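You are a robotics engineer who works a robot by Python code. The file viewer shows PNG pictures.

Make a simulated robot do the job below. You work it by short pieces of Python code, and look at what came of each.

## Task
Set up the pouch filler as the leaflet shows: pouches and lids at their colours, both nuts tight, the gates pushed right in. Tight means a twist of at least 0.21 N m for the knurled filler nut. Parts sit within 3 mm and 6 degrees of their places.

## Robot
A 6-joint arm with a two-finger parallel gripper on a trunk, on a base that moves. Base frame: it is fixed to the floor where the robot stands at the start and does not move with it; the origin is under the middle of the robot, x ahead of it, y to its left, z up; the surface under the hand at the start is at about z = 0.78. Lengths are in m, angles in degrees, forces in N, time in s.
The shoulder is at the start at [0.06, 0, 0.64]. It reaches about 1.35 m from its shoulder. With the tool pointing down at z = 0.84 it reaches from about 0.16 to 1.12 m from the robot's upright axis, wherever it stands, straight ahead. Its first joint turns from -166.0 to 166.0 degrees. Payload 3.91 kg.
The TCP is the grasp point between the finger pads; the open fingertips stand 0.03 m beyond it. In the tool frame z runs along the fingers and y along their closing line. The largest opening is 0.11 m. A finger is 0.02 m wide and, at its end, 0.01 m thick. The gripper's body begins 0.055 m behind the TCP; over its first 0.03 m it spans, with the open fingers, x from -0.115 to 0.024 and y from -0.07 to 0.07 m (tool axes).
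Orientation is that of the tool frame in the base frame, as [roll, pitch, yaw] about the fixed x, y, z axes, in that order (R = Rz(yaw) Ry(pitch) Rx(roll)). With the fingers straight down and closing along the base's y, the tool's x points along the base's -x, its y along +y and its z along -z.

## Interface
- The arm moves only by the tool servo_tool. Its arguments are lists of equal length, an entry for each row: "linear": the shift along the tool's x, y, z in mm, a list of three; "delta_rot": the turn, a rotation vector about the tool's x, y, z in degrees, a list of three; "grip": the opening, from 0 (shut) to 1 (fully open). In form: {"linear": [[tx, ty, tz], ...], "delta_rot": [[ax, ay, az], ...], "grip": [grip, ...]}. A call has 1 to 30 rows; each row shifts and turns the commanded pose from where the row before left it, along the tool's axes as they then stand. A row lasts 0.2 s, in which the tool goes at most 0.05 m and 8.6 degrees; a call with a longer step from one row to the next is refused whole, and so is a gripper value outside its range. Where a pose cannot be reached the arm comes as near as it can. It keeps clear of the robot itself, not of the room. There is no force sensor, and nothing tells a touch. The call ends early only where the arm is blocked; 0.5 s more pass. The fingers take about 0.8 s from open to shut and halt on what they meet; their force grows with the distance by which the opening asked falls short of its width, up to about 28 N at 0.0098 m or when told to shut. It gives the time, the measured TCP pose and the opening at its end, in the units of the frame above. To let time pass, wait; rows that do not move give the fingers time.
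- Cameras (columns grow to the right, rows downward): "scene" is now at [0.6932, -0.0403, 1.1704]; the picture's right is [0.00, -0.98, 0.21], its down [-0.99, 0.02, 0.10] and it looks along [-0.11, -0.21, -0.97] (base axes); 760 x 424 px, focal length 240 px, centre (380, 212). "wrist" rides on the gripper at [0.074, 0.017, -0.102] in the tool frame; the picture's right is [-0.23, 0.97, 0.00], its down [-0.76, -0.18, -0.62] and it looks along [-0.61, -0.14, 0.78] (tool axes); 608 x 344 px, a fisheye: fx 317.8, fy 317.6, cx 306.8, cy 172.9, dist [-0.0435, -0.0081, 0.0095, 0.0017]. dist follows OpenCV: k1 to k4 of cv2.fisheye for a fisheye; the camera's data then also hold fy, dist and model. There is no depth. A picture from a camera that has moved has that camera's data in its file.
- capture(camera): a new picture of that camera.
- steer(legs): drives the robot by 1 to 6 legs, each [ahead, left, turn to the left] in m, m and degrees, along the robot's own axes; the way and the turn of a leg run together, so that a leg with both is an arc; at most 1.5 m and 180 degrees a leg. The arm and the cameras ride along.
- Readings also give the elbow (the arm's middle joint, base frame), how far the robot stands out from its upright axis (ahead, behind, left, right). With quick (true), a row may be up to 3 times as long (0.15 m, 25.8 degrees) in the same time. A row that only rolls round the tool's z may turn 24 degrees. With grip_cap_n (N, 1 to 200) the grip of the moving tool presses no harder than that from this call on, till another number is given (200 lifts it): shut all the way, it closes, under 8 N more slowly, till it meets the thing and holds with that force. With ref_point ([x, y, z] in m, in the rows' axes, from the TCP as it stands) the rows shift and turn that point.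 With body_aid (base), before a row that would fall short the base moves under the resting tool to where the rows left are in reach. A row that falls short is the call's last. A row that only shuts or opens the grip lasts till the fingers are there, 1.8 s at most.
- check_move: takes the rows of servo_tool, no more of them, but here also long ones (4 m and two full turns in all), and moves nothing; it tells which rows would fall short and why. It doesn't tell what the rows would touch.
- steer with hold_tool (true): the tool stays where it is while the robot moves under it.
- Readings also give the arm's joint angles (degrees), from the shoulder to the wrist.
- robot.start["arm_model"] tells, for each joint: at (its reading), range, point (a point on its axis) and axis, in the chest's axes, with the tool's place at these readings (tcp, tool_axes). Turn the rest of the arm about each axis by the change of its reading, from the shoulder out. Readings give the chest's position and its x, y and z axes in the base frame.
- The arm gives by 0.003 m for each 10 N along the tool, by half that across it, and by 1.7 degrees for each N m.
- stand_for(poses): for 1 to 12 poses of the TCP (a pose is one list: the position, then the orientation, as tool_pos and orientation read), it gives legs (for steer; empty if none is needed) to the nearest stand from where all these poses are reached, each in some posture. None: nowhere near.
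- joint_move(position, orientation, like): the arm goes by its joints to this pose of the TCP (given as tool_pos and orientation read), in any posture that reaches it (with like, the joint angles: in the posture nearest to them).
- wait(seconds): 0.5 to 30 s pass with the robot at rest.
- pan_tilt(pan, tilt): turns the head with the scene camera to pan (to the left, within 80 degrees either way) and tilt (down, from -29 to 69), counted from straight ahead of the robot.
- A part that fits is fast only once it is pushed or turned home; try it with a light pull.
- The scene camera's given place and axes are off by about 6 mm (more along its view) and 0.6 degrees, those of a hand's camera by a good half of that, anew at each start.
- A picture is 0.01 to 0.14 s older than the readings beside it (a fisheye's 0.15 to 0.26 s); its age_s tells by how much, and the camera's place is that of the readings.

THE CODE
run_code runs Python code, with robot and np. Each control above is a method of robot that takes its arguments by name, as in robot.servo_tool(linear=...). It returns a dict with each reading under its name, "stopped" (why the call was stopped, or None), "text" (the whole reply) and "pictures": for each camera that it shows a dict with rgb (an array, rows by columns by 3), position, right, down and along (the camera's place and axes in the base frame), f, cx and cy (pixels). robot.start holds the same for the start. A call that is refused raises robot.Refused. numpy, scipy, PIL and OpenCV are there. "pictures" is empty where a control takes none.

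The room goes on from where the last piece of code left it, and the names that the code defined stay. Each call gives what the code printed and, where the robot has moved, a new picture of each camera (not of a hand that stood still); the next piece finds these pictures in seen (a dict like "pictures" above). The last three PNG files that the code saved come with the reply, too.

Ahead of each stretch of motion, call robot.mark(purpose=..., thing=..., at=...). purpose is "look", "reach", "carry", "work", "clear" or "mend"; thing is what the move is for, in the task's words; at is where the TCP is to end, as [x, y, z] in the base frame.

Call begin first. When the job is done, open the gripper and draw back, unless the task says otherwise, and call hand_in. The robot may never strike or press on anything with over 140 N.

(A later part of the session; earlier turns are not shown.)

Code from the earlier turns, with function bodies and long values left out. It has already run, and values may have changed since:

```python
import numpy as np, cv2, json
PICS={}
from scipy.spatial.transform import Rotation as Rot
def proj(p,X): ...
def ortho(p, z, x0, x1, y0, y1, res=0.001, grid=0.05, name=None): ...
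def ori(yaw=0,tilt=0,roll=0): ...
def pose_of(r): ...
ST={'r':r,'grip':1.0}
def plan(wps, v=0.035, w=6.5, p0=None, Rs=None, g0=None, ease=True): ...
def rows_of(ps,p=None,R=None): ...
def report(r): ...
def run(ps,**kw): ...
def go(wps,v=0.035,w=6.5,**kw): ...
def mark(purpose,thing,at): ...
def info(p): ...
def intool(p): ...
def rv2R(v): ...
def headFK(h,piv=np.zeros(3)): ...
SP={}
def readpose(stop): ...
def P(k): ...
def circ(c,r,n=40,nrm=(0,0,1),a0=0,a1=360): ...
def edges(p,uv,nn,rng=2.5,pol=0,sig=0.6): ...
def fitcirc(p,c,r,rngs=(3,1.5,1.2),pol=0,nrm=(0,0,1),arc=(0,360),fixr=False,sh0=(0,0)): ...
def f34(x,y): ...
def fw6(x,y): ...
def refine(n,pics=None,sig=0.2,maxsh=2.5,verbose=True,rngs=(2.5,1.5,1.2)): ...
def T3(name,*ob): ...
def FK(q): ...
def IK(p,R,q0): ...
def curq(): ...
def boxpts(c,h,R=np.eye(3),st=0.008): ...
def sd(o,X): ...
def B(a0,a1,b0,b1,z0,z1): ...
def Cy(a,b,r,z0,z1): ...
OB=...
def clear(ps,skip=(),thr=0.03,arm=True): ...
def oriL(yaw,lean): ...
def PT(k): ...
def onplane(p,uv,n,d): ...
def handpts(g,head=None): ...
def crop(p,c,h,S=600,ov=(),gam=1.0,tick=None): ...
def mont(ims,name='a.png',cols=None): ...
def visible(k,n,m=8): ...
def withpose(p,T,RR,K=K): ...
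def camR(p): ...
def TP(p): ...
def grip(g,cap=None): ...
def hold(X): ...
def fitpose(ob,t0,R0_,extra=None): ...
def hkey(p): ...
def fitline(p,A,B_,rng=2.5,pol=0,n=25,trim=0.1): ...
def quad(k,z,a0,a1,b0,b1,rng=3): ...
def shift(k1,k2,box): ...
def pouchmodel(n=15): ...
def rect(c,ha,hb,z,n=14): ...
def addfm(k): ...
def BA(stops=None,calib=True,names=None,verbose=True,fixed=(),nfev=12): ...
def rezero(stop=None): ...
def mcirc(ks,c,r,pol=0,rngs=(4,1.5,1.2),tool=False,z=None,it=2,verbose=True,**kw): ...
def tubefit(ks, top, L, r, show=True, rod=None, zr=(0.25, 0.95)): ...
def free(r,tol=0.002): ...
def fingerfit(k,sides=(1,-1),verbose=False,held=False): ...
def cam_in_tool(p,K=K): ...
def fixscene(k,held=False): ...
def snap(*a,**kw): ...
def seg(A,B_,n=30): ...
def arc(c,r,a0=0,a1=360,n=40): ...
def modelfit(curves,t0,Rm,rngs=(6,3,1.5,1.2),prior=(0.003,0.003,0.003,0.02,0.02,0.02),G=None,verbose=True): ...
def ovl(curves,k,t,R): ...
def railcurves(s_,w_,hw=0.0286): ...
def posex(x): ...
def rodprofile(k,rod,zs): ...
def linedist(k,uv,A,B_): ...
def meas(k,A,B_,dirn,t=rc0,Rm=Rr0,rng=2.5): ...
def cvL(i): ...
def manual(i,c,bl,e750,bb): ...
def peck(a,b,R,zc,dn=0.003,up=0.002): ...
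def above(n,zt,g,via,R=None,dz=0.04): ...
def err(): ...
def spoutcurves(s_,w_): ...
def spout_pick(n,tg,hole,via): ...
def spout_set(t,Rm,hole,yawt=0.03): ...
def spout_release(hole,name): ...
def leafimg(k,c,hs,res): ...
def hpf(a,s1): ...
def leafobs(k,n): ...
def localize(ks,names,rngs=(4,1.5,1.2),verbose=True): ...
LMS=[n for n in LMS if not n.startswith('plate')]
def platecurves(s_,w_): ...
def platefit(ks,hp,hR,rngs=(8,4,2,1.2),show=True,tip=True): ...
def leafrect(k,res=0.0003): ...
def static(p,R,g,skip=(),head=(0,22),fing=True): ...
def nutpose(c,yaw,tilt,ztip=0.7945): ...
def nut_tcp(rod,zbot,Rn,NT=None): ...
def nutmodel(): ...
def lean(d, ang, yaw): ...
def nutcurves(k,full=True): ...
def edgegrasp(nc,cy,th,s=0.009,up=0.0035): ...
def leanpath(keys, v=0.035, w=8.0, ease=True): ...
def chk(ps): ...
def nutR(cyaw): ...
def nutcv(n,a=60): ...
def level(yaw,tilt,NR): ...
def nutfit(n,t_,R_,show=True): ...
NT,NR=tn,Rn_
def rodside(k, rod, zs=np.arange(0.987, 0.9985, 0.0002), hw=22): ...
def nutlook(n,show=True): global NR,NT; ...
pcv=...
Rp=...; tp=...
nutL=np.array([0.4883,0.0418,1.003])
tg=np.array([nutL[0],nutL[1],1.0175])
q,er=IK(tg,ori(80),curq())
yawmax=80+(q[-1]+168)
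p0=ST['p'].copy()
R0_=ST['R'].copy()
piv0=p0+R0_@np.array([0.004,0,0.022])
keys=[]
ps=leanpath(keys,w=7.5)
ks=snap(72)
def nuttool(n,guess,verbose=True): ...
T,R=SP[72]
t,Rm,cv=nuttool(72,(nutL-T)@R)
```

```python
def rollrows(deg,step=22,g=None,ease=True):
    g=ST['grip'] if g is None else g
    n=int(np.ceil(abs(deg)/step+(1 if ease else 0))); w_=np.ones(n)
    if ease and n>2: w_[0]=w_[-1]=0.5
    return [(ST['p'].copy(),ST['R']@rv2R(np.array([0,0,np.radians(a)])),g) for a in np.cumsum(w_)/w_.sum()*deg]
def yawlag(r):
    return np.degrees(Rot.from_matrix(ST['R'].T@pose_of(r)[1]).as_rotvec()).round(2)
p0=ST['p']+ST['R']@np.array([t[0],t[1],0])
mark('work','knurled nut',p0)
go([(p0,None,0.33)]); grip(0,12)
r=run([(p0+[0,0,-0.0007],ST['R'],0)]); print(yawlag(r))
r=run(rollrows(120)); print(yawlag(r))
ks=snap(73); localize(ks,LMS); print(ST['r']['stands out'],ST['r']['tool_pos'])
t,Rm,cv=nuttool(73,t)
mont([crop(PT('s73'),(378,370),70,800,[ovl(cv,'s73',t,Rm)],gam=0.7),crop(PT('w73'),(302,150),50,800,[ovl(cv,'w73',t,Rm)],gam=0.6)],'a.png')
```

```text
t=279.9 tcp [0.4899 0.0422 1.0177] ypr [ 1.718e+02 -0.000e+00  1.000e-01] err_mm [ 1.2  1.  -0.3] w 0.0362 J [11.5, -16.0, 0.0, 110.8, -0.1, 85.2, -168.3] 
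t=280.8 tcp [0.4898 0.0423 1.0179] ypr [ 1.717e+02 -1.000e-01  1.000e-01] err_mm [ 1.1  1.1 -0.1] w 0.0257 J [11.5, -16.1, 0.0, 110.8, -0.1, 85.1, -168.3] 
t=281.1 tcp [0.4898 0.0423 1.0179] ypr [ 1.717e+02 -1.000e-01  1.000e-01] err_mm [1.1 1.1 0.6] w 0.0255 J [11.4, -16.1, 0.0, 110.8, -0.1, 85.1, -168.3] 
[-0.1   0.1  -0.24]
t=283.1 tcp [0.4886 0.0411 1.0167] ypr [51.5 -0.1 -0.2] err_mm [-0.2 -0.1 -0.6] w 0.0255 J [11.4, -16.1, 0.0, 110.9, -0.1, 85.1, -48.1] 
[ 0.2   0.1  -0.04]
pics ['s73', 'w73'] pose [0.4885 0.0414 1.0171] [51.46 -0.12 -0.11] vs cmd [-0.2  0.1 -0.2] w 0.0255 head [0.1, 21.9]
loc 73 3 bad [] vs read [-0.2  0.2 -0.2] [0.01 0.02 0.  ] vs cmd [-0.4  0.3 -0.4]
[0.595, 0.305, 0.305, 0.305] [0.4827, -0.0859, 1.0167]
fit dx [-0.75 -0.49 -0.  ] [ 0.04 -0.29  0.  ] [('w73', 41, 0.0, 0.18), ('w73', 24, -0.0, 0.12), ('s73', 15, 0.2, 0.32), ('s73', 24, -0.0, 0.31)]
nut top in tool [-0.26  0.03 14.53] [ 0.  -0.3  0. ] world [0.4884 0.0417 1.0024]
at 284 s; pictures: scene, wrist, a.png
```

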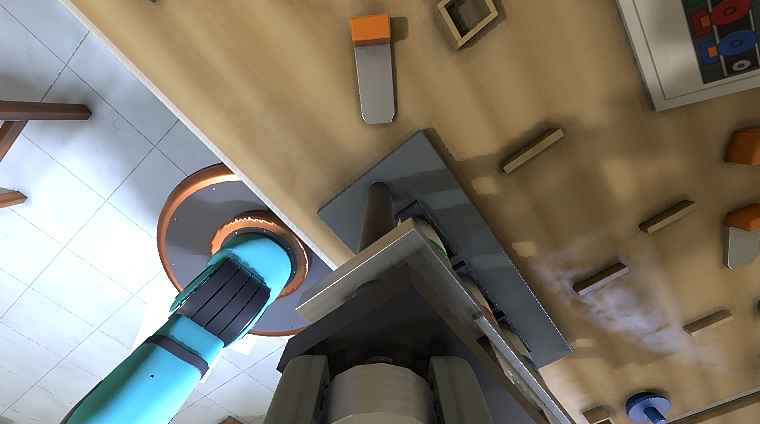

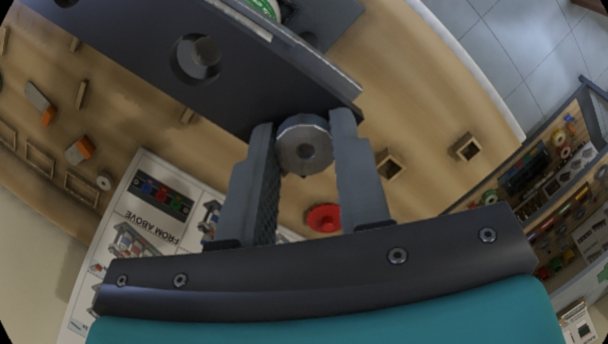

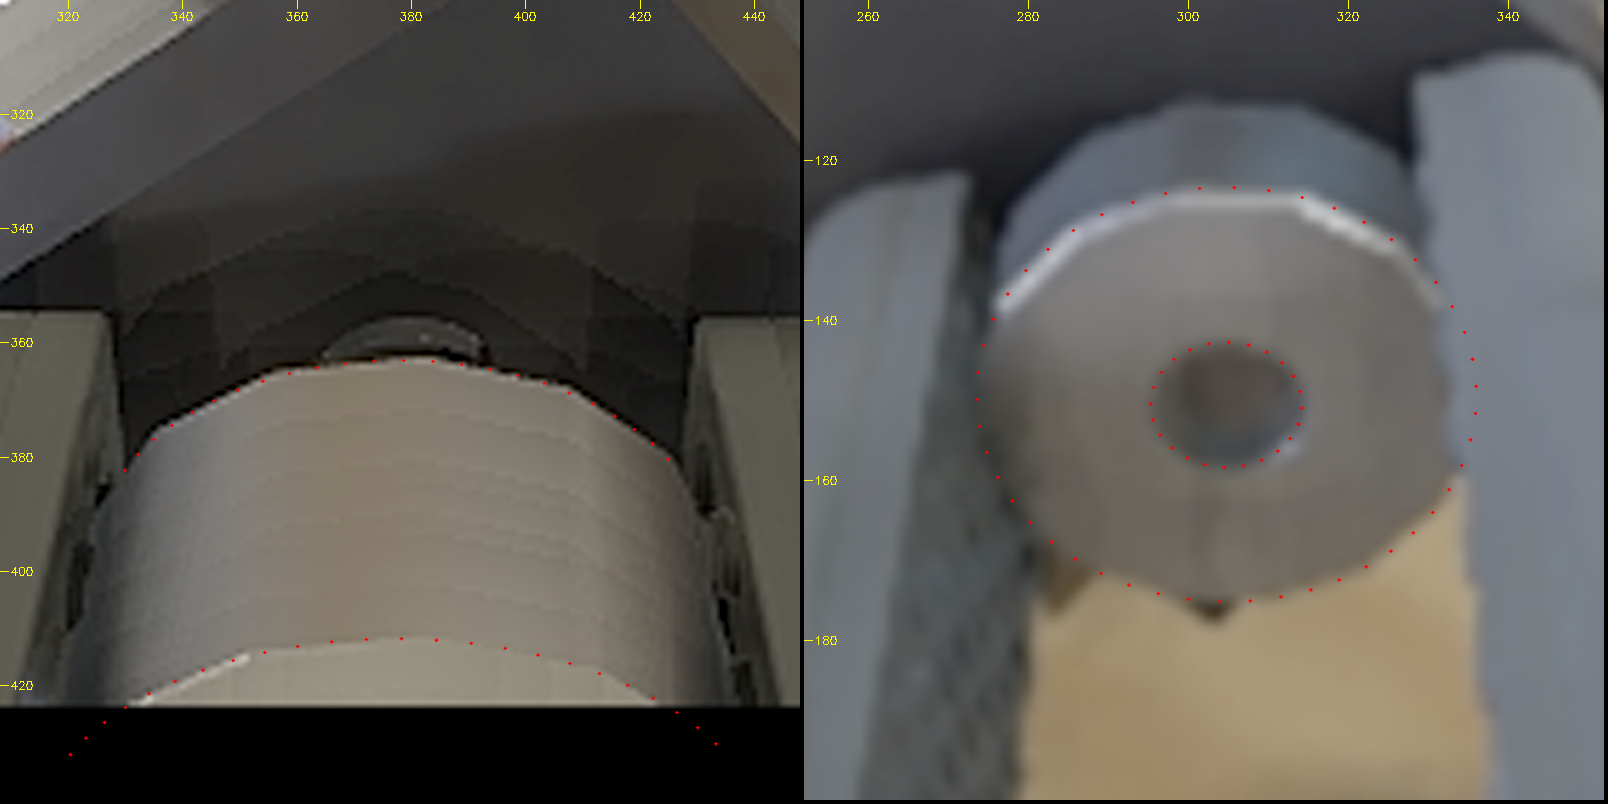

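```python
def occl(k,X,extra=()):
    # True where world points X are hidden by the hand (or extra solids) in picture k
    pic=PICS[k]; T,R=SP[pic['stop']]; p=P(k); w=pic['w']/2
    so=[('box',T+R@np.array([0,s_*(w+0.005),0.015]),np.array([0.011,0.0065,0.016]),R) for s_ in(1,-1)]+[('box',T+R@np.array([0,s_*(w+0.008),-0.03]),np.array([0.013,0.011,0.032]),R) for s_ in(1,-1)]+[('box',T+R@np.array([0,0,-0.075]),np.array([0.027,0.058,0.023]),R)]+list(extra)
    ts=np.linspace(0.03,0.985,120); Y=(p['position']+(X[:,None,:]-p['position'])*ts[None,:,None]).reshape(-1,3)
    hid=np.zeros(len(X),bool)
    for o in so: hid|=(sd(o,Y).reshape(len(X),-1)<0.0008).any(1)
    uv=proj(p,X); h,w_=pic['rgb'].shape[:2]
    return hid|(uv[:,0]<5)|(uv[:,0]>w_-5)|(uv[:,1]<5)|(uv[:,1]>h-5)|((X-p['position'])@p['along']<0.022)
PL=[np.array([0.4888,-0.110,0.9841]),np.eye(3)]
def platefit2(n,extra=(),holes=(0.088,0,-0.088),rngs=(5,3,2,1.2),show=False,prior=(0.002,0.002,0.002,0.002,0.004,0.01),ks=None):
    base=[seg([sx*0.024,0.168,0],[sx*0.024,-0.168,0],120) for sx in(1,-1)]+[seg([-0.022,sy*0.170,0],[0.022,sy*0.170,0],24) for sy in(1,-1)]+[arc([0,y,0],0.0133,0,360,30) for y in holes]
    cv=[]
    for k in ks or ['s%d'%n,'w%d'%n]:
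        for X,Tn in base:
            W=PL[0]+X@PL[1].T; ok=~occl(k,W,extra)&(np.linalg.norm(W-P(k)['position'],axis=1)<0.26)
            if ok.sum()>3: cv.append((k,(X[ok],Tn[ok])))
    t,Rm=modelfit(cv,PL[0],PL[1],rngs=rngs,prior=prior,verbose=show)
    print('plate',t.round(4),np.degrees(Rot.from_matrix(Rm).as_rotvec()).round(2),'holeL',(t+Rm@[0,0.1521,0]).round(4),'holeR',(t+Rm@[0,-0.1521,0]).round(4))
    if show: mont([crop(k,np.array(PICS[k]['rgb'].shape[1::-1])//2,(PICS[k]['rgb'].shape[1]//2,PICS[k]['rgb'].shape[0]//2),900,[ovl(cv,k,t,Rm)],gam=0.7) for k in ks or ['s%d'%n,'w%d'%n]],'b.png')
    return t,Rm
def gap(n,side,guess,show=False):
    t,Rm,cv=nuttool(n,guess,verbose=False); T,R=SP[n]; tw=T+R@t
    tp,Rp=platefit2(n,[Cy(tw[0],tw[1],0.0145,0.9855,tw[2]+0.001)],show=show)
    g=tw[2]-0.015-(tp+Rp@[0,side*0.1521,0])[2]; print('gap mm %.2f'%(g*1000)); return t
for n in(72,73): gap(n,1,t,show=n==73)
```

```text
nut top in tool [ 0.49  0.53 14.53] [ 0.4 -0.2  0. ] world [0.4889 0.0408 1.0031]
plate [ 0.4896 -0.1109  0.9845] [-0.   -0.16 -0.02] holeL [0.4896 0.0412 0.9845] holeR [ 0.4895 -0.263   0.9845]
gap mm 3.62
nut top in tool [-0.26  0.03 14.53] [ 0.  -0.3 -0. ] world [0.4884 0.0417 1.0024]
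fit dx [0.38 0.15 0.15] [ 0.    0.13 -0.02] [('s73', 20, 0.0, 0.05), ('s73', 14, -0.0, 0.08), ('w73', 56, 0.1, 0.08), ('w73', 29, -0.1, 0.12), ('w73', 22, 0.2, 0.24), ('w73', 4, 0.0, 0.14)]
plate [ 0.4892 -0.1099  0.9842] [ 0.    0.13 -0.02] holeL [0.4892 0.0422 0.9842] holeR [ 0.4891 -0.262   0.9842]
gap mm 3.16
at 284 s; pictures: b.png
```

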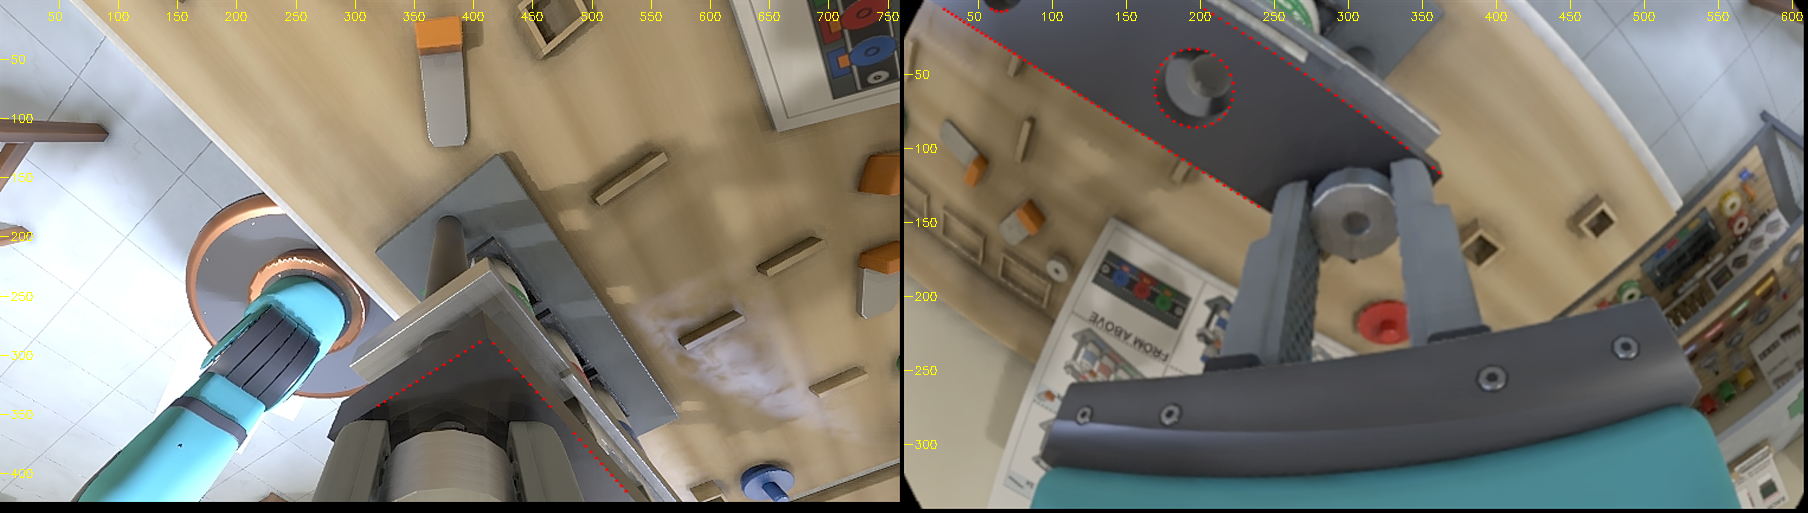

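```python
ps=rollrows(217); clear(ps,skip=('nutL','rodL')); chk(ps)
r=run(ps); print(yawlag(r))
ks=snap(74); localize(ks,LMS); print(ST['r']['stands out'],ST['r']['tool_pos']); t=gap(74,1,t)
def stroke(deg=338,cap=12,back=338,press=0.0006,step=22):
    grip(0.33)
    ps=[(ST['p']+[0,0,press],ST['R'],0.33)] if press else []
    run(rollrows(-back,23.5))
    grip(0,cap)
    r=run(rollrows(deg,step)); print('lag',yawlag(r)); return r
```

```text
rows 11 endq [ 12. -16. 111.   0.  85. 169.] fing-plate 3@0; fing-bossL 13@0; fing-rail 26@0; fing-sp1 28@4
every row is in reach
t=286.4 tcp [0.4883 0.0424 1.015 ] ypr [-165.8   -0.3    0.3] err_mm [-0.4  1.2 -2.3] w 0.0255 J [11.4, -16.3, 0.0, 111.1, -0.2, 84.6, 169.3] 
[-0.3   0.3   0.26]
pics ['s74', 'w74'] pose [0.4891 0.0412 1.0159] [-165.85   -0.44    0.3 ] vs cmd [ 0.4 -0.  -1.4] w 0.0255 head [0.1, 21.9]
loc 74 1 bad [] vs read [ 0.1 -0.   0.1] [ 0. -0. -0.] vs cmd [ 0.5 -0.  -1.3]
[0.582, 0.305, 0.305, 0.305] [0.4828, -0.0846, 1.015]
nut top in tool [-0.4   0.05 14.35] [ 1.  -0.7  0. ] world [0.4889 0.041  1.0017]
plate [ 0.4897 -0.1107  0.9839] [ 0.05 -0.06 -0.03] holeL [0.4898 0.0414 0.9841] holeR [ 0.4896 -0.2628  0.9838]
gap mm 2.59
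at 287 s; pictures: scene, wrist
```

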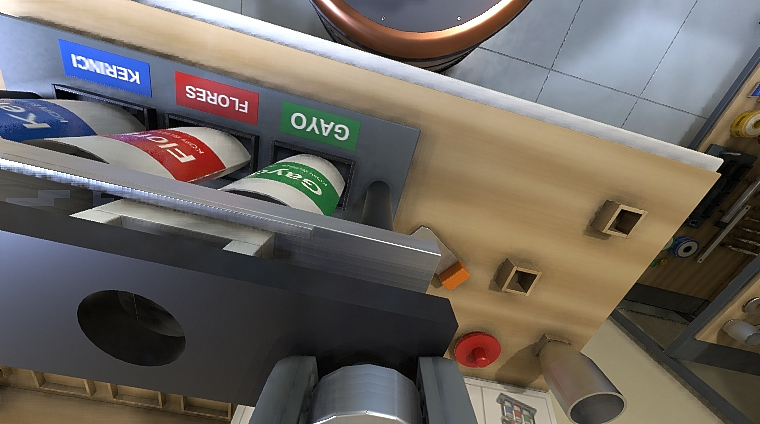

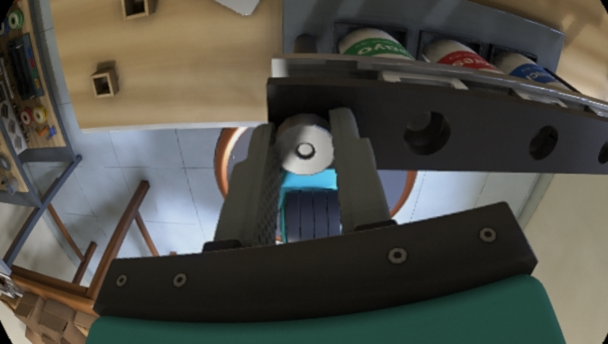

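```python
def stroke(deg=338,cap=12,back=338,step=22):
    grip(0.33)
    run(rollrows(-back,23.5))
    grip(0,cap)
    r=run(rollrows(deg,step)); print('lag',yawlag(r)); return r
mark('work','knurled nut',ST['p'])
stroke()
ks=snap(75); localize(ks,LMS); t=gap(75,1,t)
```

```text
t=287.4 tcp [0.4884 0.04   1.0158] ypr [-1.656e+02  1.000e-01  3.000e-01] err_mm [-0.3 -1.2 -1.5] w 0.0364 J [11.3, -16.1, 0.0, 110.9, -0.3, 85.1, 169.0] 
t=291.2 tcp [0.4884 0.0403 1.0162] ypr [172.8  -0.2  -0.2] err_mm [-0.4 -0.9 -1.1] w 0.0364 J [11.5, -16.2, 0.0, 110.9, 0.1, 85.0, -169.4] 
t=292.0 tcp [0.4883 0.0404 1.0163] ypr [172.8  -0.   -0.2] err_mm [-0.4 -0.8 -1. ] w 0.0276 J [11.5, -16.1, 0.0, 110.9, 0.1, 85.1, -169.4] 
t=295.9 tcp [0.4876 0.0414 1.0161] ypr [-1.653e+02  1.000e-01  2.000e-01] err_mm [-1.2  0.2 -1.2] w 0.0275 J [11.3, -16.1, 0.0, 110.9, -0.2, 85.1, 169.1] 
lag [-0.2  -0.1  -0.24]
pics ['s75', 'w75'] pose [0.4883 0.0408 1.0166] [-1.6551e+02  1.1000e-01  1.9000e-01] vs cmd [-0.4 -0.4 -0.7] w 0.0275 head [0.1, 21.9]
loc 75 0 bad [] vs read [0. 0. 0.] [0. 0. 0.] vs cmd [-0.4 -0.4 -0.7]
nut top in tool [ 0.47  0.11 15.6 ] [-0.3  0.2  0. ] world [0.4888 0.0408 1.001 ]
plate [ 0.4895 -0.1111  0.9846] [ 0.03 -0.1   0.01] holeL [0.4894 0.041  0.9847] holeR [ 0.4895 -0.2632  0.9846]
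gap mm 1.29
at 296 s; pictures: scene, wrist
```

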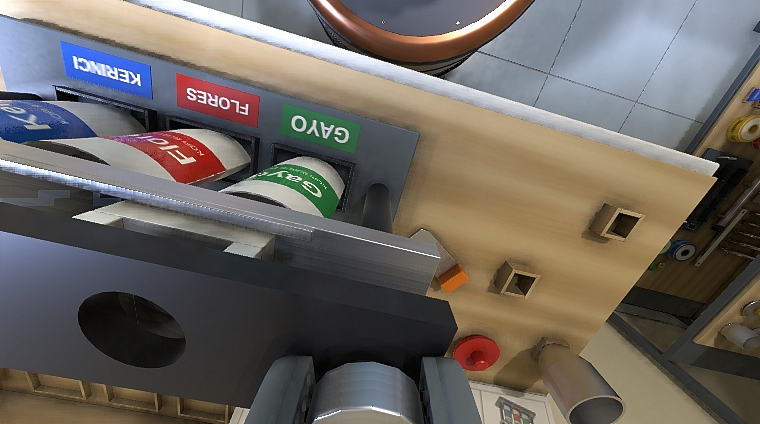

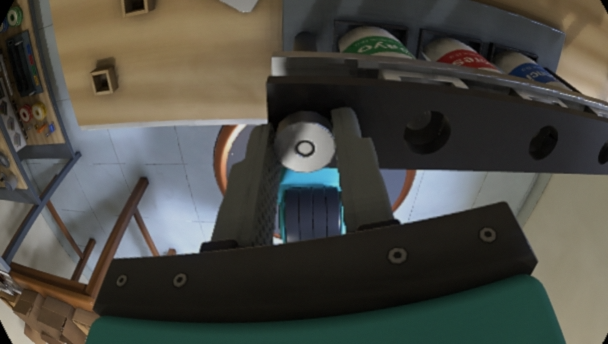

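```python
stroke(deg=300)
r=run(rollrows(38,12,ease=False)); print('lag',yawlag(r))
ks=snap(76); localize(ks,LMS); t=gap(76,1,t)
mont([crop('s76',(370,380),70,800,gam=0.7),crop('w76',(302,145),50,800,gam=0.6)],'a.png')
```

```text
t=297.1 tcp [0.4889 0.0419 1.0155] ypr [-165.3   -0.2    0.3] err_mm [ 0.2  0.7 -1.8] w 0.0363 J [11.4, -16.1, 0.0, 110.9, -0.2, 84.9, 168.9] 
t=300.8 tcp [0.4885 0.0418 1.0174] ypr [172.8  -0.3  -0. ] err_mm [-0.2  0.6  0.1] w 0.0363 J [11.5, -16.2, 0.0, 110.9, 0.0, 84.9, -169.5] 
t=301.7 tcp [0.4885 0.0421 1.0173] ypr [172.8  -0.2  -0. ] err_mm [-0.2  0.9  0. ] w 0.0254 J [11.5, -16.2, 0.0, 110.9, 0.1, 85.0, -169.5] 
t=305.2 tcp [0.4891 0.0404 1.0159] ypr [-127.     0.3    0.3] err_mm [ 0.4 -0.8 -1.4] w 0.0256 J [11.4, -16.1, 0.0, 111.0, -0.3, 85.0, 130.7] 
lag [-0.3  -0.3  -0.54]
t=306.6 tcp [0.489  0.0405 1.0158] ypr [-1.655e+02 -1.000e-01  3.000e-01] err_mm [ 0.3 -0.7 -1.5] w 0.0256 J [11.4, -16.2, 0.0, 111.1, -0.2, 84.9, 169.1] 
lag [-0.3   0.1  -0.04]
pics ['s76', 'w76'] pose [0.4891 0.0402 1.016 ] [-165.63   -0.23    0.27] vs cmd [ 0.4 -1.  -1.3] w 0.0256 head [0.1, 21.9]
loc 76 1 bad [] vs read [-0.2  0.3  0. ] [0.01 0.01 0.02] vs cmd [ 0.2 -0.7 -1.3]
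nut top in tool [ 0.14  0.08 16.41] [-0.1  0.2  0. ] world [0.4891 0.0404 0.9996]
plate [ 0.4898 -0.1114  0.9845] [ 0.01 -0.12  0.01] holeL [0.4898 0.0407 0.9845] holeR [ 0.4899 -0.2635  0.9844]
gap mm 0.16
at 307 s; pictures: scene, wrist, a.png
```

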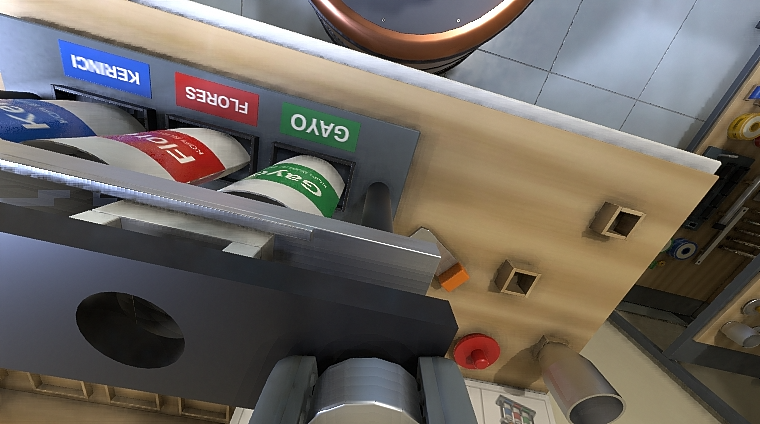

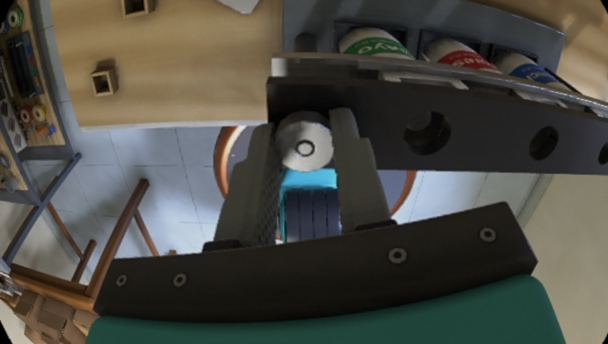

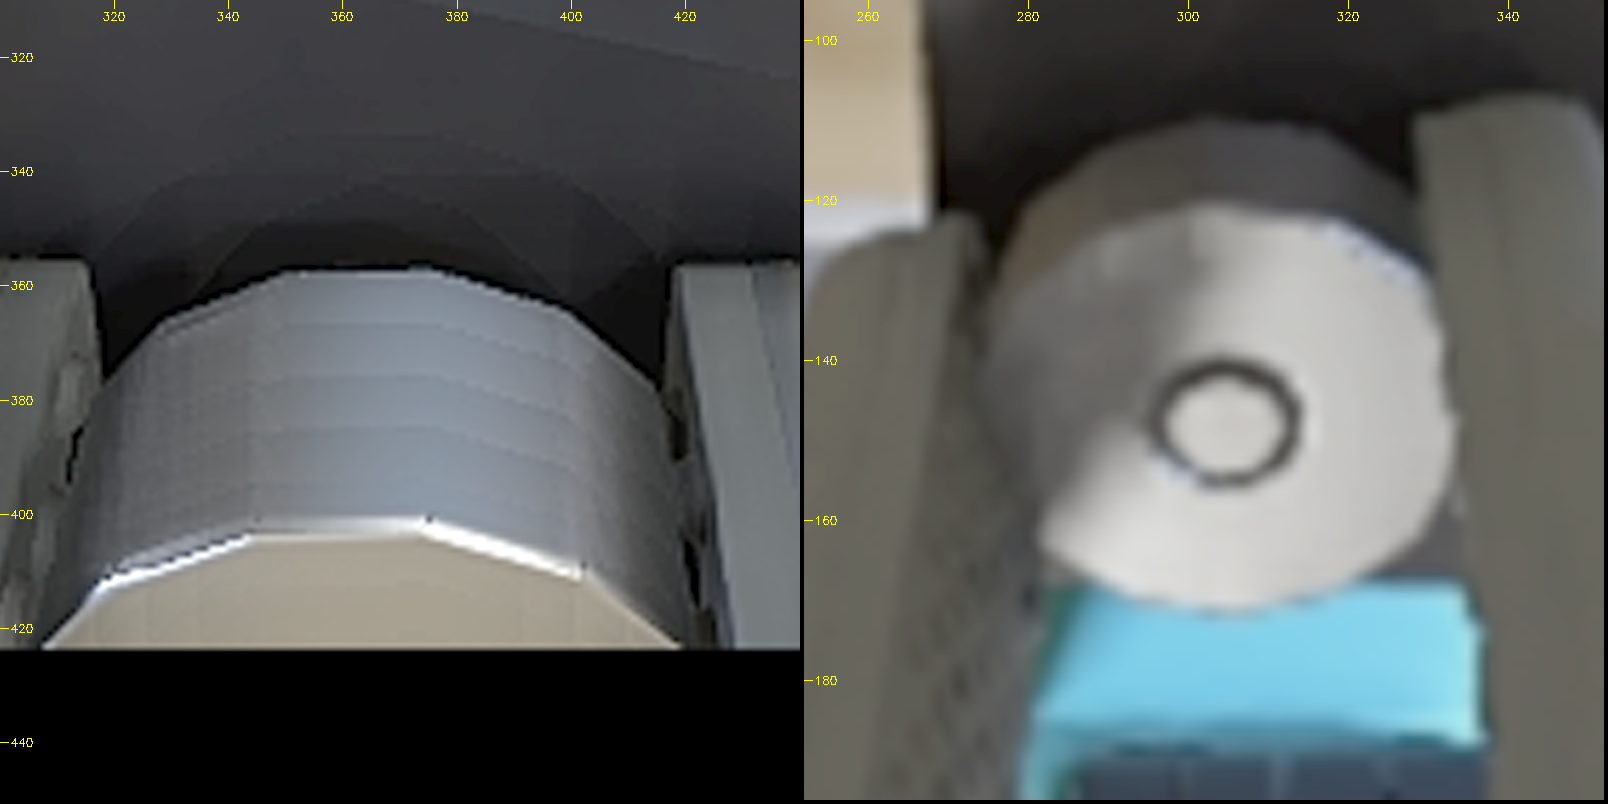

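```python
grip(0.33); run(rollrows(-180,23.5)); grip(0,200)
r=run(rollrows(36,12)); print('lag',yawlag(r))
def tstep(deg,n,side):
    r=run(rollrows(deg,5,ease=False)); ks=snap(n); localize(ks,LMS,verbose=False)
    T,R=readpose(n); lag=np.degrees(Rot.from_matrix(ST['R'].T@R).as_rotvec()).round(2); print('>>',n,'lag',lag,'w',PICS[ks[0]]['w']); return lag
l0=tstep(10,77,1)
l1=tstep(10,78,1)
for n in(77,78): t=gap(n,1,t)
mont([crop('s%d'%n,(378,385),(70,40),800,gam=0.7) for n in(77,78)],'a.png')
```

```text
t=307.9 tcp [0.488  0.0401 1.0157] ypr [-165.4   -0.2    0.2] err_mm [-0.7 -1.1 -1.6] w 0.0368 J [11.4, -16.2, 0.0, 111.0, -0.2, 84.9, 168.9] 
t=310.1 tcp [0.4873 0.0425 1.0174] ypr [14.7 -0.  -0.4] err_mm [-1.5  1.3  0.1] w 0.0368 J [11.3, -16.2, 0.0, 110.9, -0.4, 85.2, -11.0] 
t=310.7 tcp [0.4873 0.0425 1.0174] ypr [14.8 -0.  -0.3] err_mm [-1.5  1.3  0.1] w 0.0251 J [11.3, -16.2, 0.0, 110.8, -0.3, 85.2, -11.1] 
t=312.0 tcp [0.4873 0.0431 1.0173] ypr [-21.2  -0.1  -0.2] err_mm [-1.4  1.8  0. ] w 0.0251 J [11.4, -16.1, 0.0, 110.8, -0.2, 85.3, 24.7] 
lag [ 0.2   0.1  -0.34]
t=312.8 tcp [0.4888 0.0428 1.0171] ypr [-31.4   0.1  -0.3] err_mm [ 0.1  1.6 -0.2] w 0.0251 J [11.3, -16.1, 0.0, 110.8, -0.2, 85.3, 35.0] 
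pics ['s77', 'w77'] pose [0.4887 0.0428 1.0173] [-3.15e+01  1.00e-02 -2.10e-01] vs cmd [0.  1.6 0. ] w 0.0251 head [0.1, 21.9]
>> 77 lag [ 0.21 -0.01 -0.04] w 0.0251
t=314.2 tcp [0.4889 0.043  1.0171] ypr [-41.2   0.1  -0.3] err_mm [ 0.2  1.7 -0.2] w 0.0251 J [11.3, -16.1, 0.0, 110.8, -0.2, 85.3, 44.9] 
pics ['s78', 'w78'] pose [0.489  0.0429 1.0173] [-41.41   0.07  -0.24] vs cmd [ 0.3  1.7 -0. ] w 0.0251 head [0.1, 21.9]
>> 78 lag [ 0.24 -0.07 -0.13] w 0.0251
nut top in tool [-1.09 -0.   18.16] [ 0. -1. -0.] world [0.4892 0.0416 0.9991]
plate [ 0.4898 -0.1101  0.984 ] [ 0.03  0.05 -0.11] holeL [0.49   0.042  0.9841] holeR [ 0.4895 -0.2622  0.9839]
gap mm 0.02
nut top in tool [-1.100e+00 -1.000e-02  1.816e+01] [ 0.  -0.3  0. ] world [0.4893 0.0416 0.999 ]
plate [ 0.4899 -0.1101  0.9842] [-0.03 -0.02 -0.05] holeL [0.49   0.042  0.9841] holeR [ 0.4898 -0.2622  0.9842]
gap mm -0.04
at 315 s; pictures: scene, wrist, a.png
```

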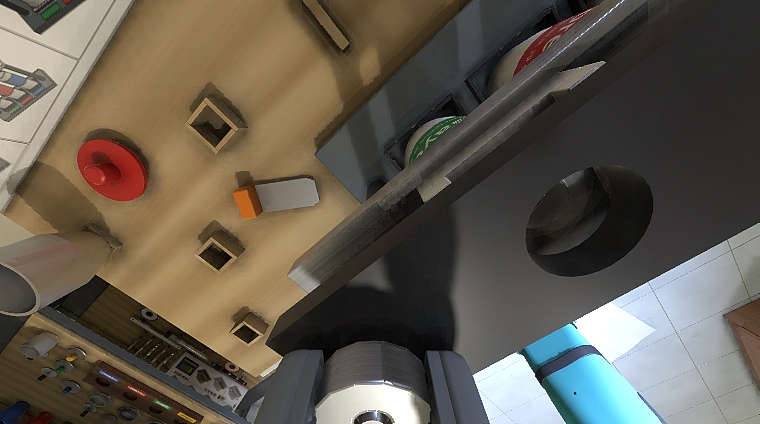

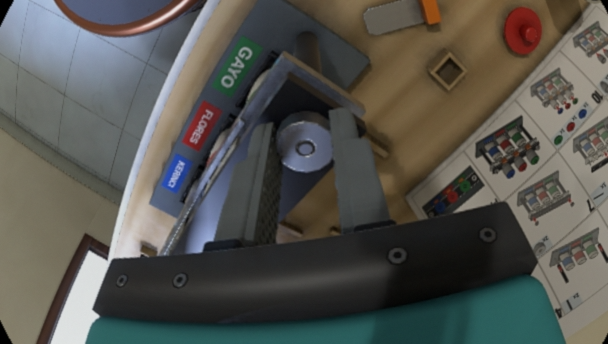

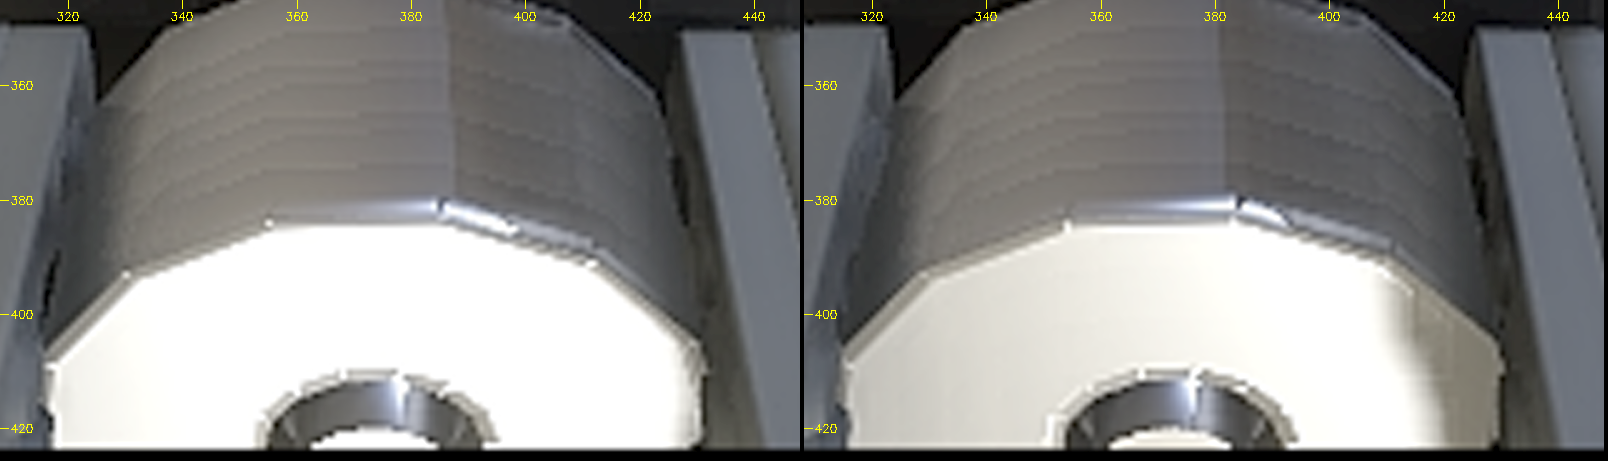

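```python
for n in(79,80):
    l=tstep(10,n,1)
    if l[2]<-0.7: break
for m in range(79,n+1): t=gap(m,1,t)
def nutimg(n,t): 
    im=ortho(PT('s%d'%n),t[2],t[0]-0.017,t[0]+0.002,t[1]-0.017,t[1]+0.017,res=0.00006,grid=0); im=np.ascontiguousarray(im[::-1]); cv2.line(im,(im.shape[1]//2,0),(im.shape[1]//2,im.shape[0]),(255,0,0),1); return im
mont([nutimg(m,t) for m in range(78,n+1)],'a.png')
```

```text
t=315.6 tcp [0.489  0.0431 1.0171] ypr [-51.3   0.2  -0.1] err_mm [ 0.3  1.9 -0.2] w 0.0251 J [11.4, -16.1, 0.0, 110.9, -0.1, 85.1, 54.9] 
pics ['s79', 'w79'] pose [0.489  0.0427 1.0173] [-5.139e+01  1.300e-01 -5.000e-02] vs cmd [0.2 1.5 0. ] w 0.0251 head [0.1, 21.9]
>> 79 lag [ 0.05 -0.13 -0.15] w 0.0251
t=316.9 tcp [0.4891 0.0432 1.017 ] ypr [-61.3   0.1  -0.1] err_mm [ 0.4  2.  -0.3] w 0.0251 J [11.4, -16.1, 0.0, 110.8, -0.1, 85.2, 64.7] 
pics ['s80', 'w80'] pose [0.4896 0.0426 1.017 ] [-61.34   0.18  -0.1 ] vs cmd [ 0.9  1.3 -0.3] w 0.0251 head [0.1, 21.9]
>> 80 lag [ 0.1  -0.18 -0.2 ] w 0.0251
nut top in tool [-1.080e+00  1.000e-02  1.815e+01] [-0.1  0.4 -0. ] world [0.4892 0.0415 0.9991]
plate [ 0.4899 -0.1102  0.9842] [-0.02 -0.08 -0.03] holeL [0.49   0.0419 0.9842] holeR [ 0.4898 -0.2623  0.9843]
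gap mm -0.09
nut top in tool [-1.070e+00  1.000e-02  1.815e+01] [-0.3  0.3 -0. ] world [0.4893 0.0416 0.9986]
plate [ 0.4902 -0.1091  0.9863] [-0.04 -0.01 -0.05] holeL [0.4903 0.043  0.9862] holeR [ 0.4901 -0.2612  0.9864]
gap mm -2.57
at 317 s; pictures: scene, wrist, a.png
```

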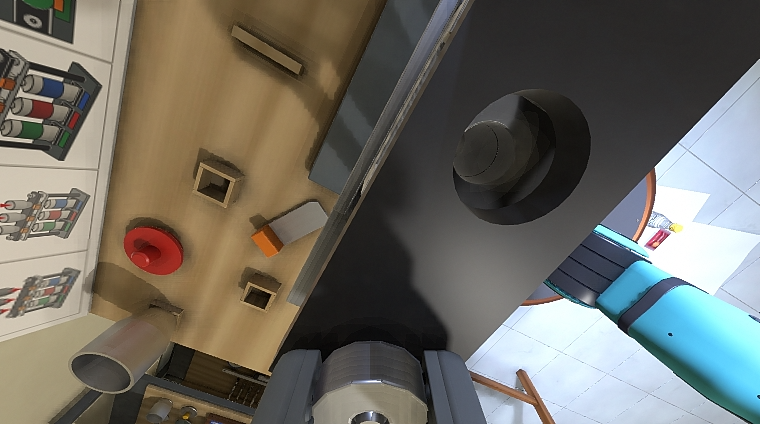

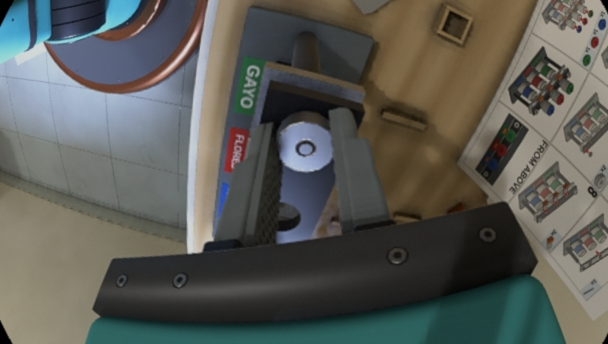

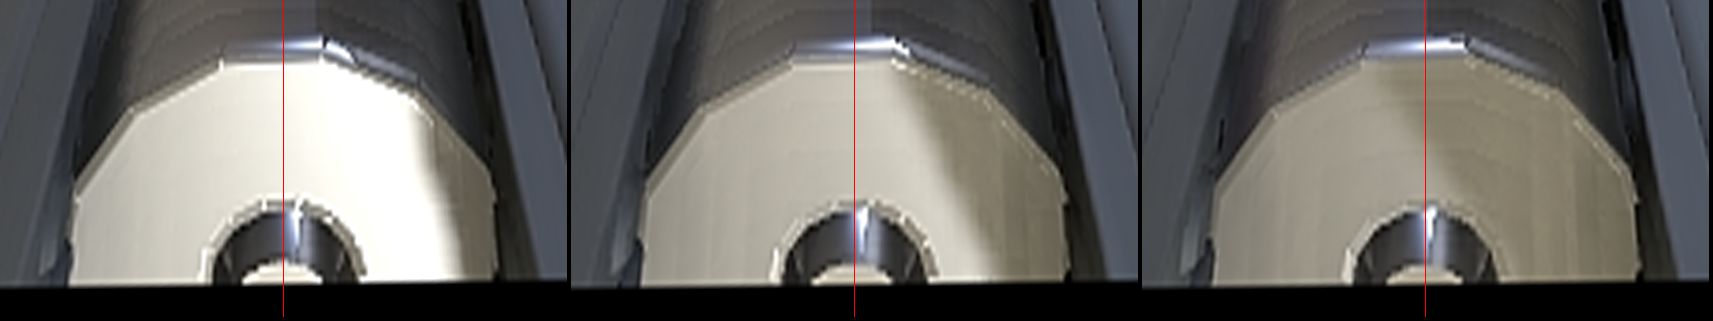

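```python
n0=81
for n in(81,82,83):
    l=tstep(12,n,1)
    if l[2]<-0.6: break
for m in range(n0,n+1): t=gap(m,1,t)
mont([nutimg(m,t) for m in range(n0,n+1)],'a.png')
```

```text
t=318.5 tcp [0.4893 0.0432 1.017 ] ypr [-72.9   0.    0.1] err_mm [ 0.5  1.9 -0.3] w 0.0251 J [11.4, -16.1, 0.0, 110.8, 0.0, 85.2, 76.4] 
pics ['s81', 'w81'] pose [0.4898 0.043  1.0168] [-7.313e+01 -5.000e-02 -2.000e-02] vs cmd [ 1.1  1.7 -0.5] w 0.0251 head [0.1, 21.9]
>> 81 lag [ 0.02  0.05 -0.41] w 0.0251
t=320.0 tcp [0.4884 0.0424 1.0162] ypr [-84.7   0.3  -0.1] err_mm [-0.3  1.2 -1.1] w 0.0251 J [11.2, -16.0, 0.0, 110.8, -0.3, 85.2, 88.4] 
pics ['s82', 'w82'] pose [0.4894 0.0425 1.0166] [-84.88   0.32  -0.1 ] vs cmd [ 0.7  1.3 -0.7] w 0.0251 head [0.1, 21.9]
>> 82 lag [ 0.1  -0.33 -0.66] w 0.0251
nut top in tool [-1.1  -0.02 18.13] [ 0.   0.2 -0. ] world [0.4892 0.0417 0.9987]
plate [ 0.4898 -0.1101  0.9838] [-0.04 -0.05 -0.06] holeL [0.4899 0.042  0.9837] holeR [ 0.4896 -0.2622  0.984 ]
gap mm -0.03
nut top in tool [-1.07 -0.03 18.07] [-0.5  0.4  0. ] world [0.4893 0.0413 0.9987]
plate [ 0.4899 -0.1104  0.9838] [-0.04 -0.04 -0.04] holeL [0.49   0.0417 0.9837] holeR [ 0.4898 -0.2625  0.9839]
gap mm 0.01
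at 321 s; pictures: scene, wrist, a.png
```

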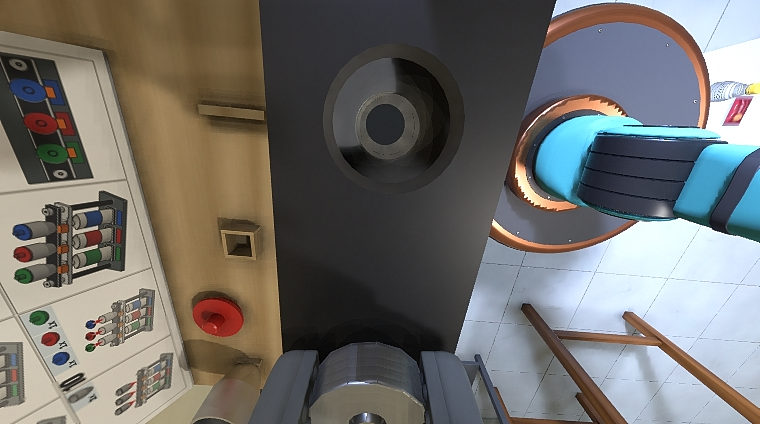

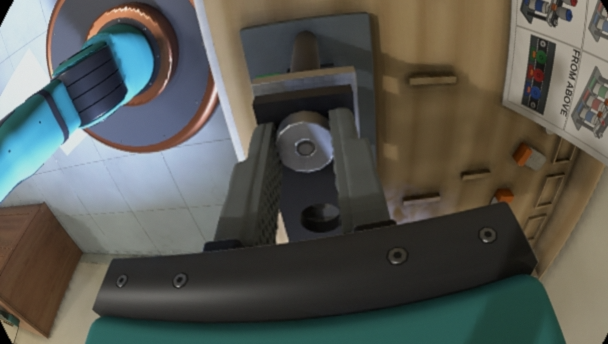

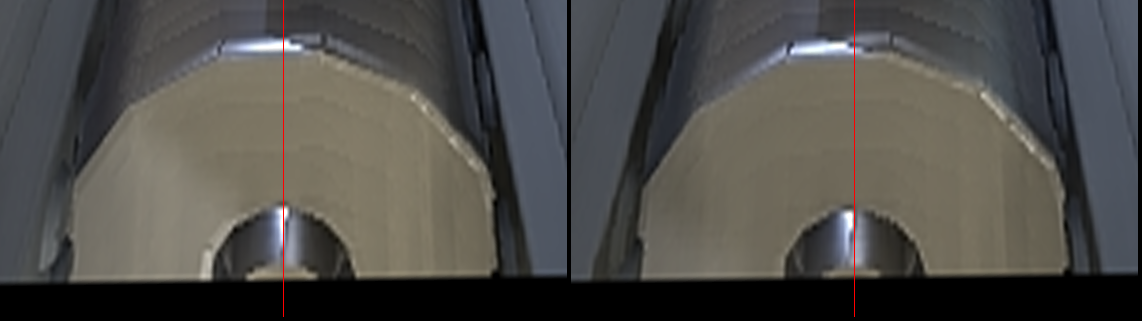

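```python
l=tstep(10,83,1); t=gap(83,1,t)
mont([nutimg(m,t) for m in (80,82,83)],'a.png')
```

```text
t=321.4 tcp [0.4884 0.0423 1.0161] ypr [-94.3   0.3   0.2] err_mm [-0.3  1.1 -1.2] w 0.0252 J [11.2, -16.1, 0.0, 110.8, -0.3, 85.0, 98.0] 
pics ['s83', 'w83'] pose [0.4897 0.0423 1.0172] [-94.62   0.27   0.16] vs cmd [ 1.   1.1 -0.1] w 0.0252 head [0.1, 21.9]
>> 83 lag [-0.17 -0.27 -0.92] w 0.0252
nut top in tool [-1.05  0.04 17.98] [0.1 0.2 0. ] world [0.4892 0.0414 0.999 ]
plate [ 0.4896 -0.1103  0.984 ] [-0.03 -0.03 -0.14] holeL [0.4899 0.0418 0.9839] holeR [ 0.4892 -0.2624  0.9841]
gap mm 0.08
at 322 s; pictures: scene, wrist, a.png
```

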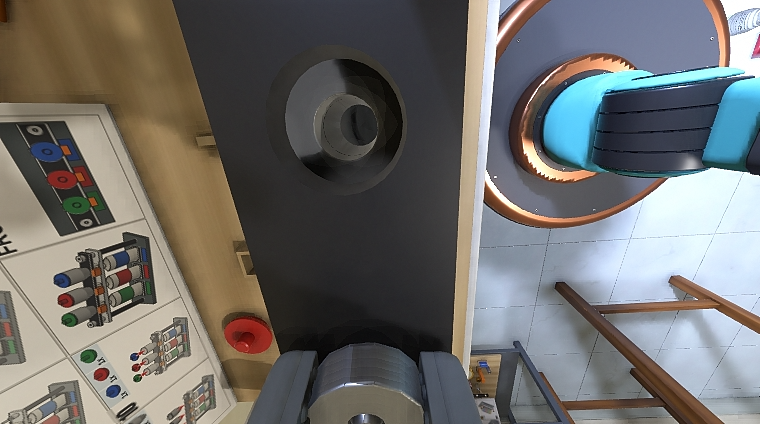

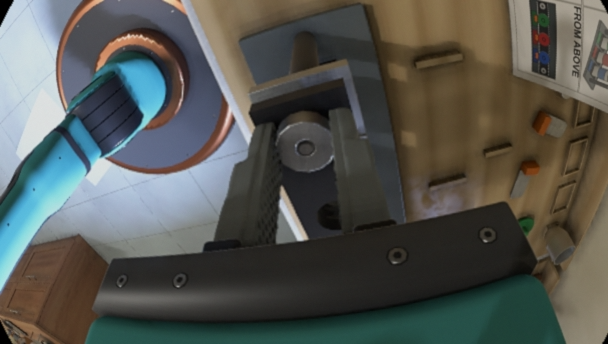

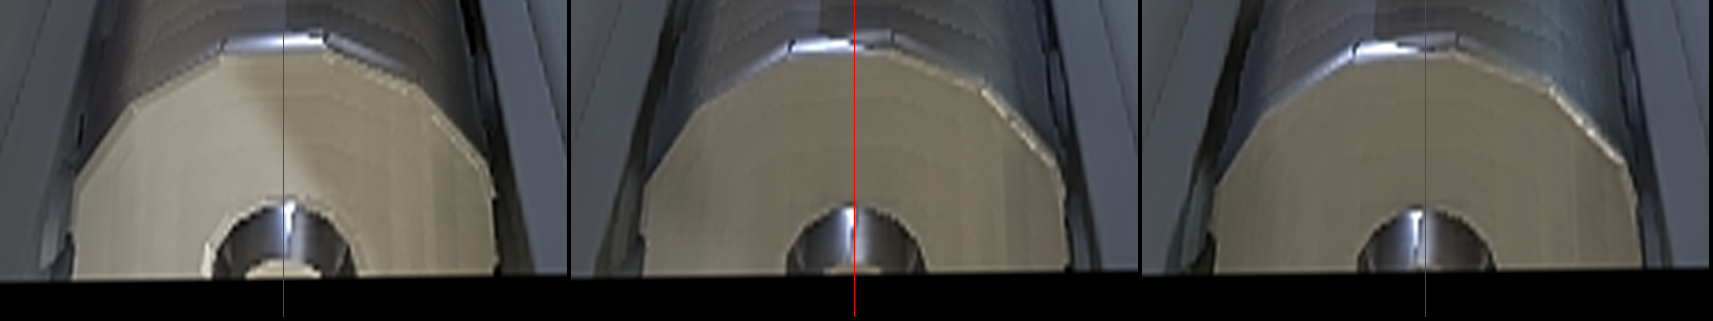

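```python
ims=[]
for k in['s65','s67','s73','s63','w67','w65','s61','s64']:
    c=np.array([0.555,0.13,0.80]); p=P(k); d=np.linalg.norm(c-p['position']); h=int(0.058/d*p['f']) if k!='s63' else 100
    ims.append(crop(k,c,h,450,gam=0.8))
mont(ims,'a.png',4)
print([ (k,round(np.linalg.norm(np.array([0.79,-0.2,0.8])-P(k)['position']),3)) for k in PICS if not occl(k,np.array([[0.785,-0.215,0.81]]))[0] and np.linalg.norm(np.array([0.79,-0.2,0.8])-P(k)['position'])<0.36])
```

```text
Traceback (most recent call last):
  File "code155", line 6, in <module>
    print([ (k,round(np.linalg.norm(np.array([0.79,-0.2,0.8])-P(k)['position']),3)) for k in PICS if not occl(k,np.array([[0.785,-0.215,0.81]]))[0] and np.linalg.norm(np.array([0.79,-0.2,0.8])-P(k)['position'])<0.36])
                                                                                                         ~~~~^^^^^^^^^^^^^^^^^^^^^^^^^^^^^^^^^^^
  File "code147", line 3, in occl
    pic=PICS[k]; T,R=SP[pic['stop']]; p=P(k); w=pic['w']/2
                                                ~~~^^^^^
KeyError: 'w'
at 322 s; pictures: a.png
```

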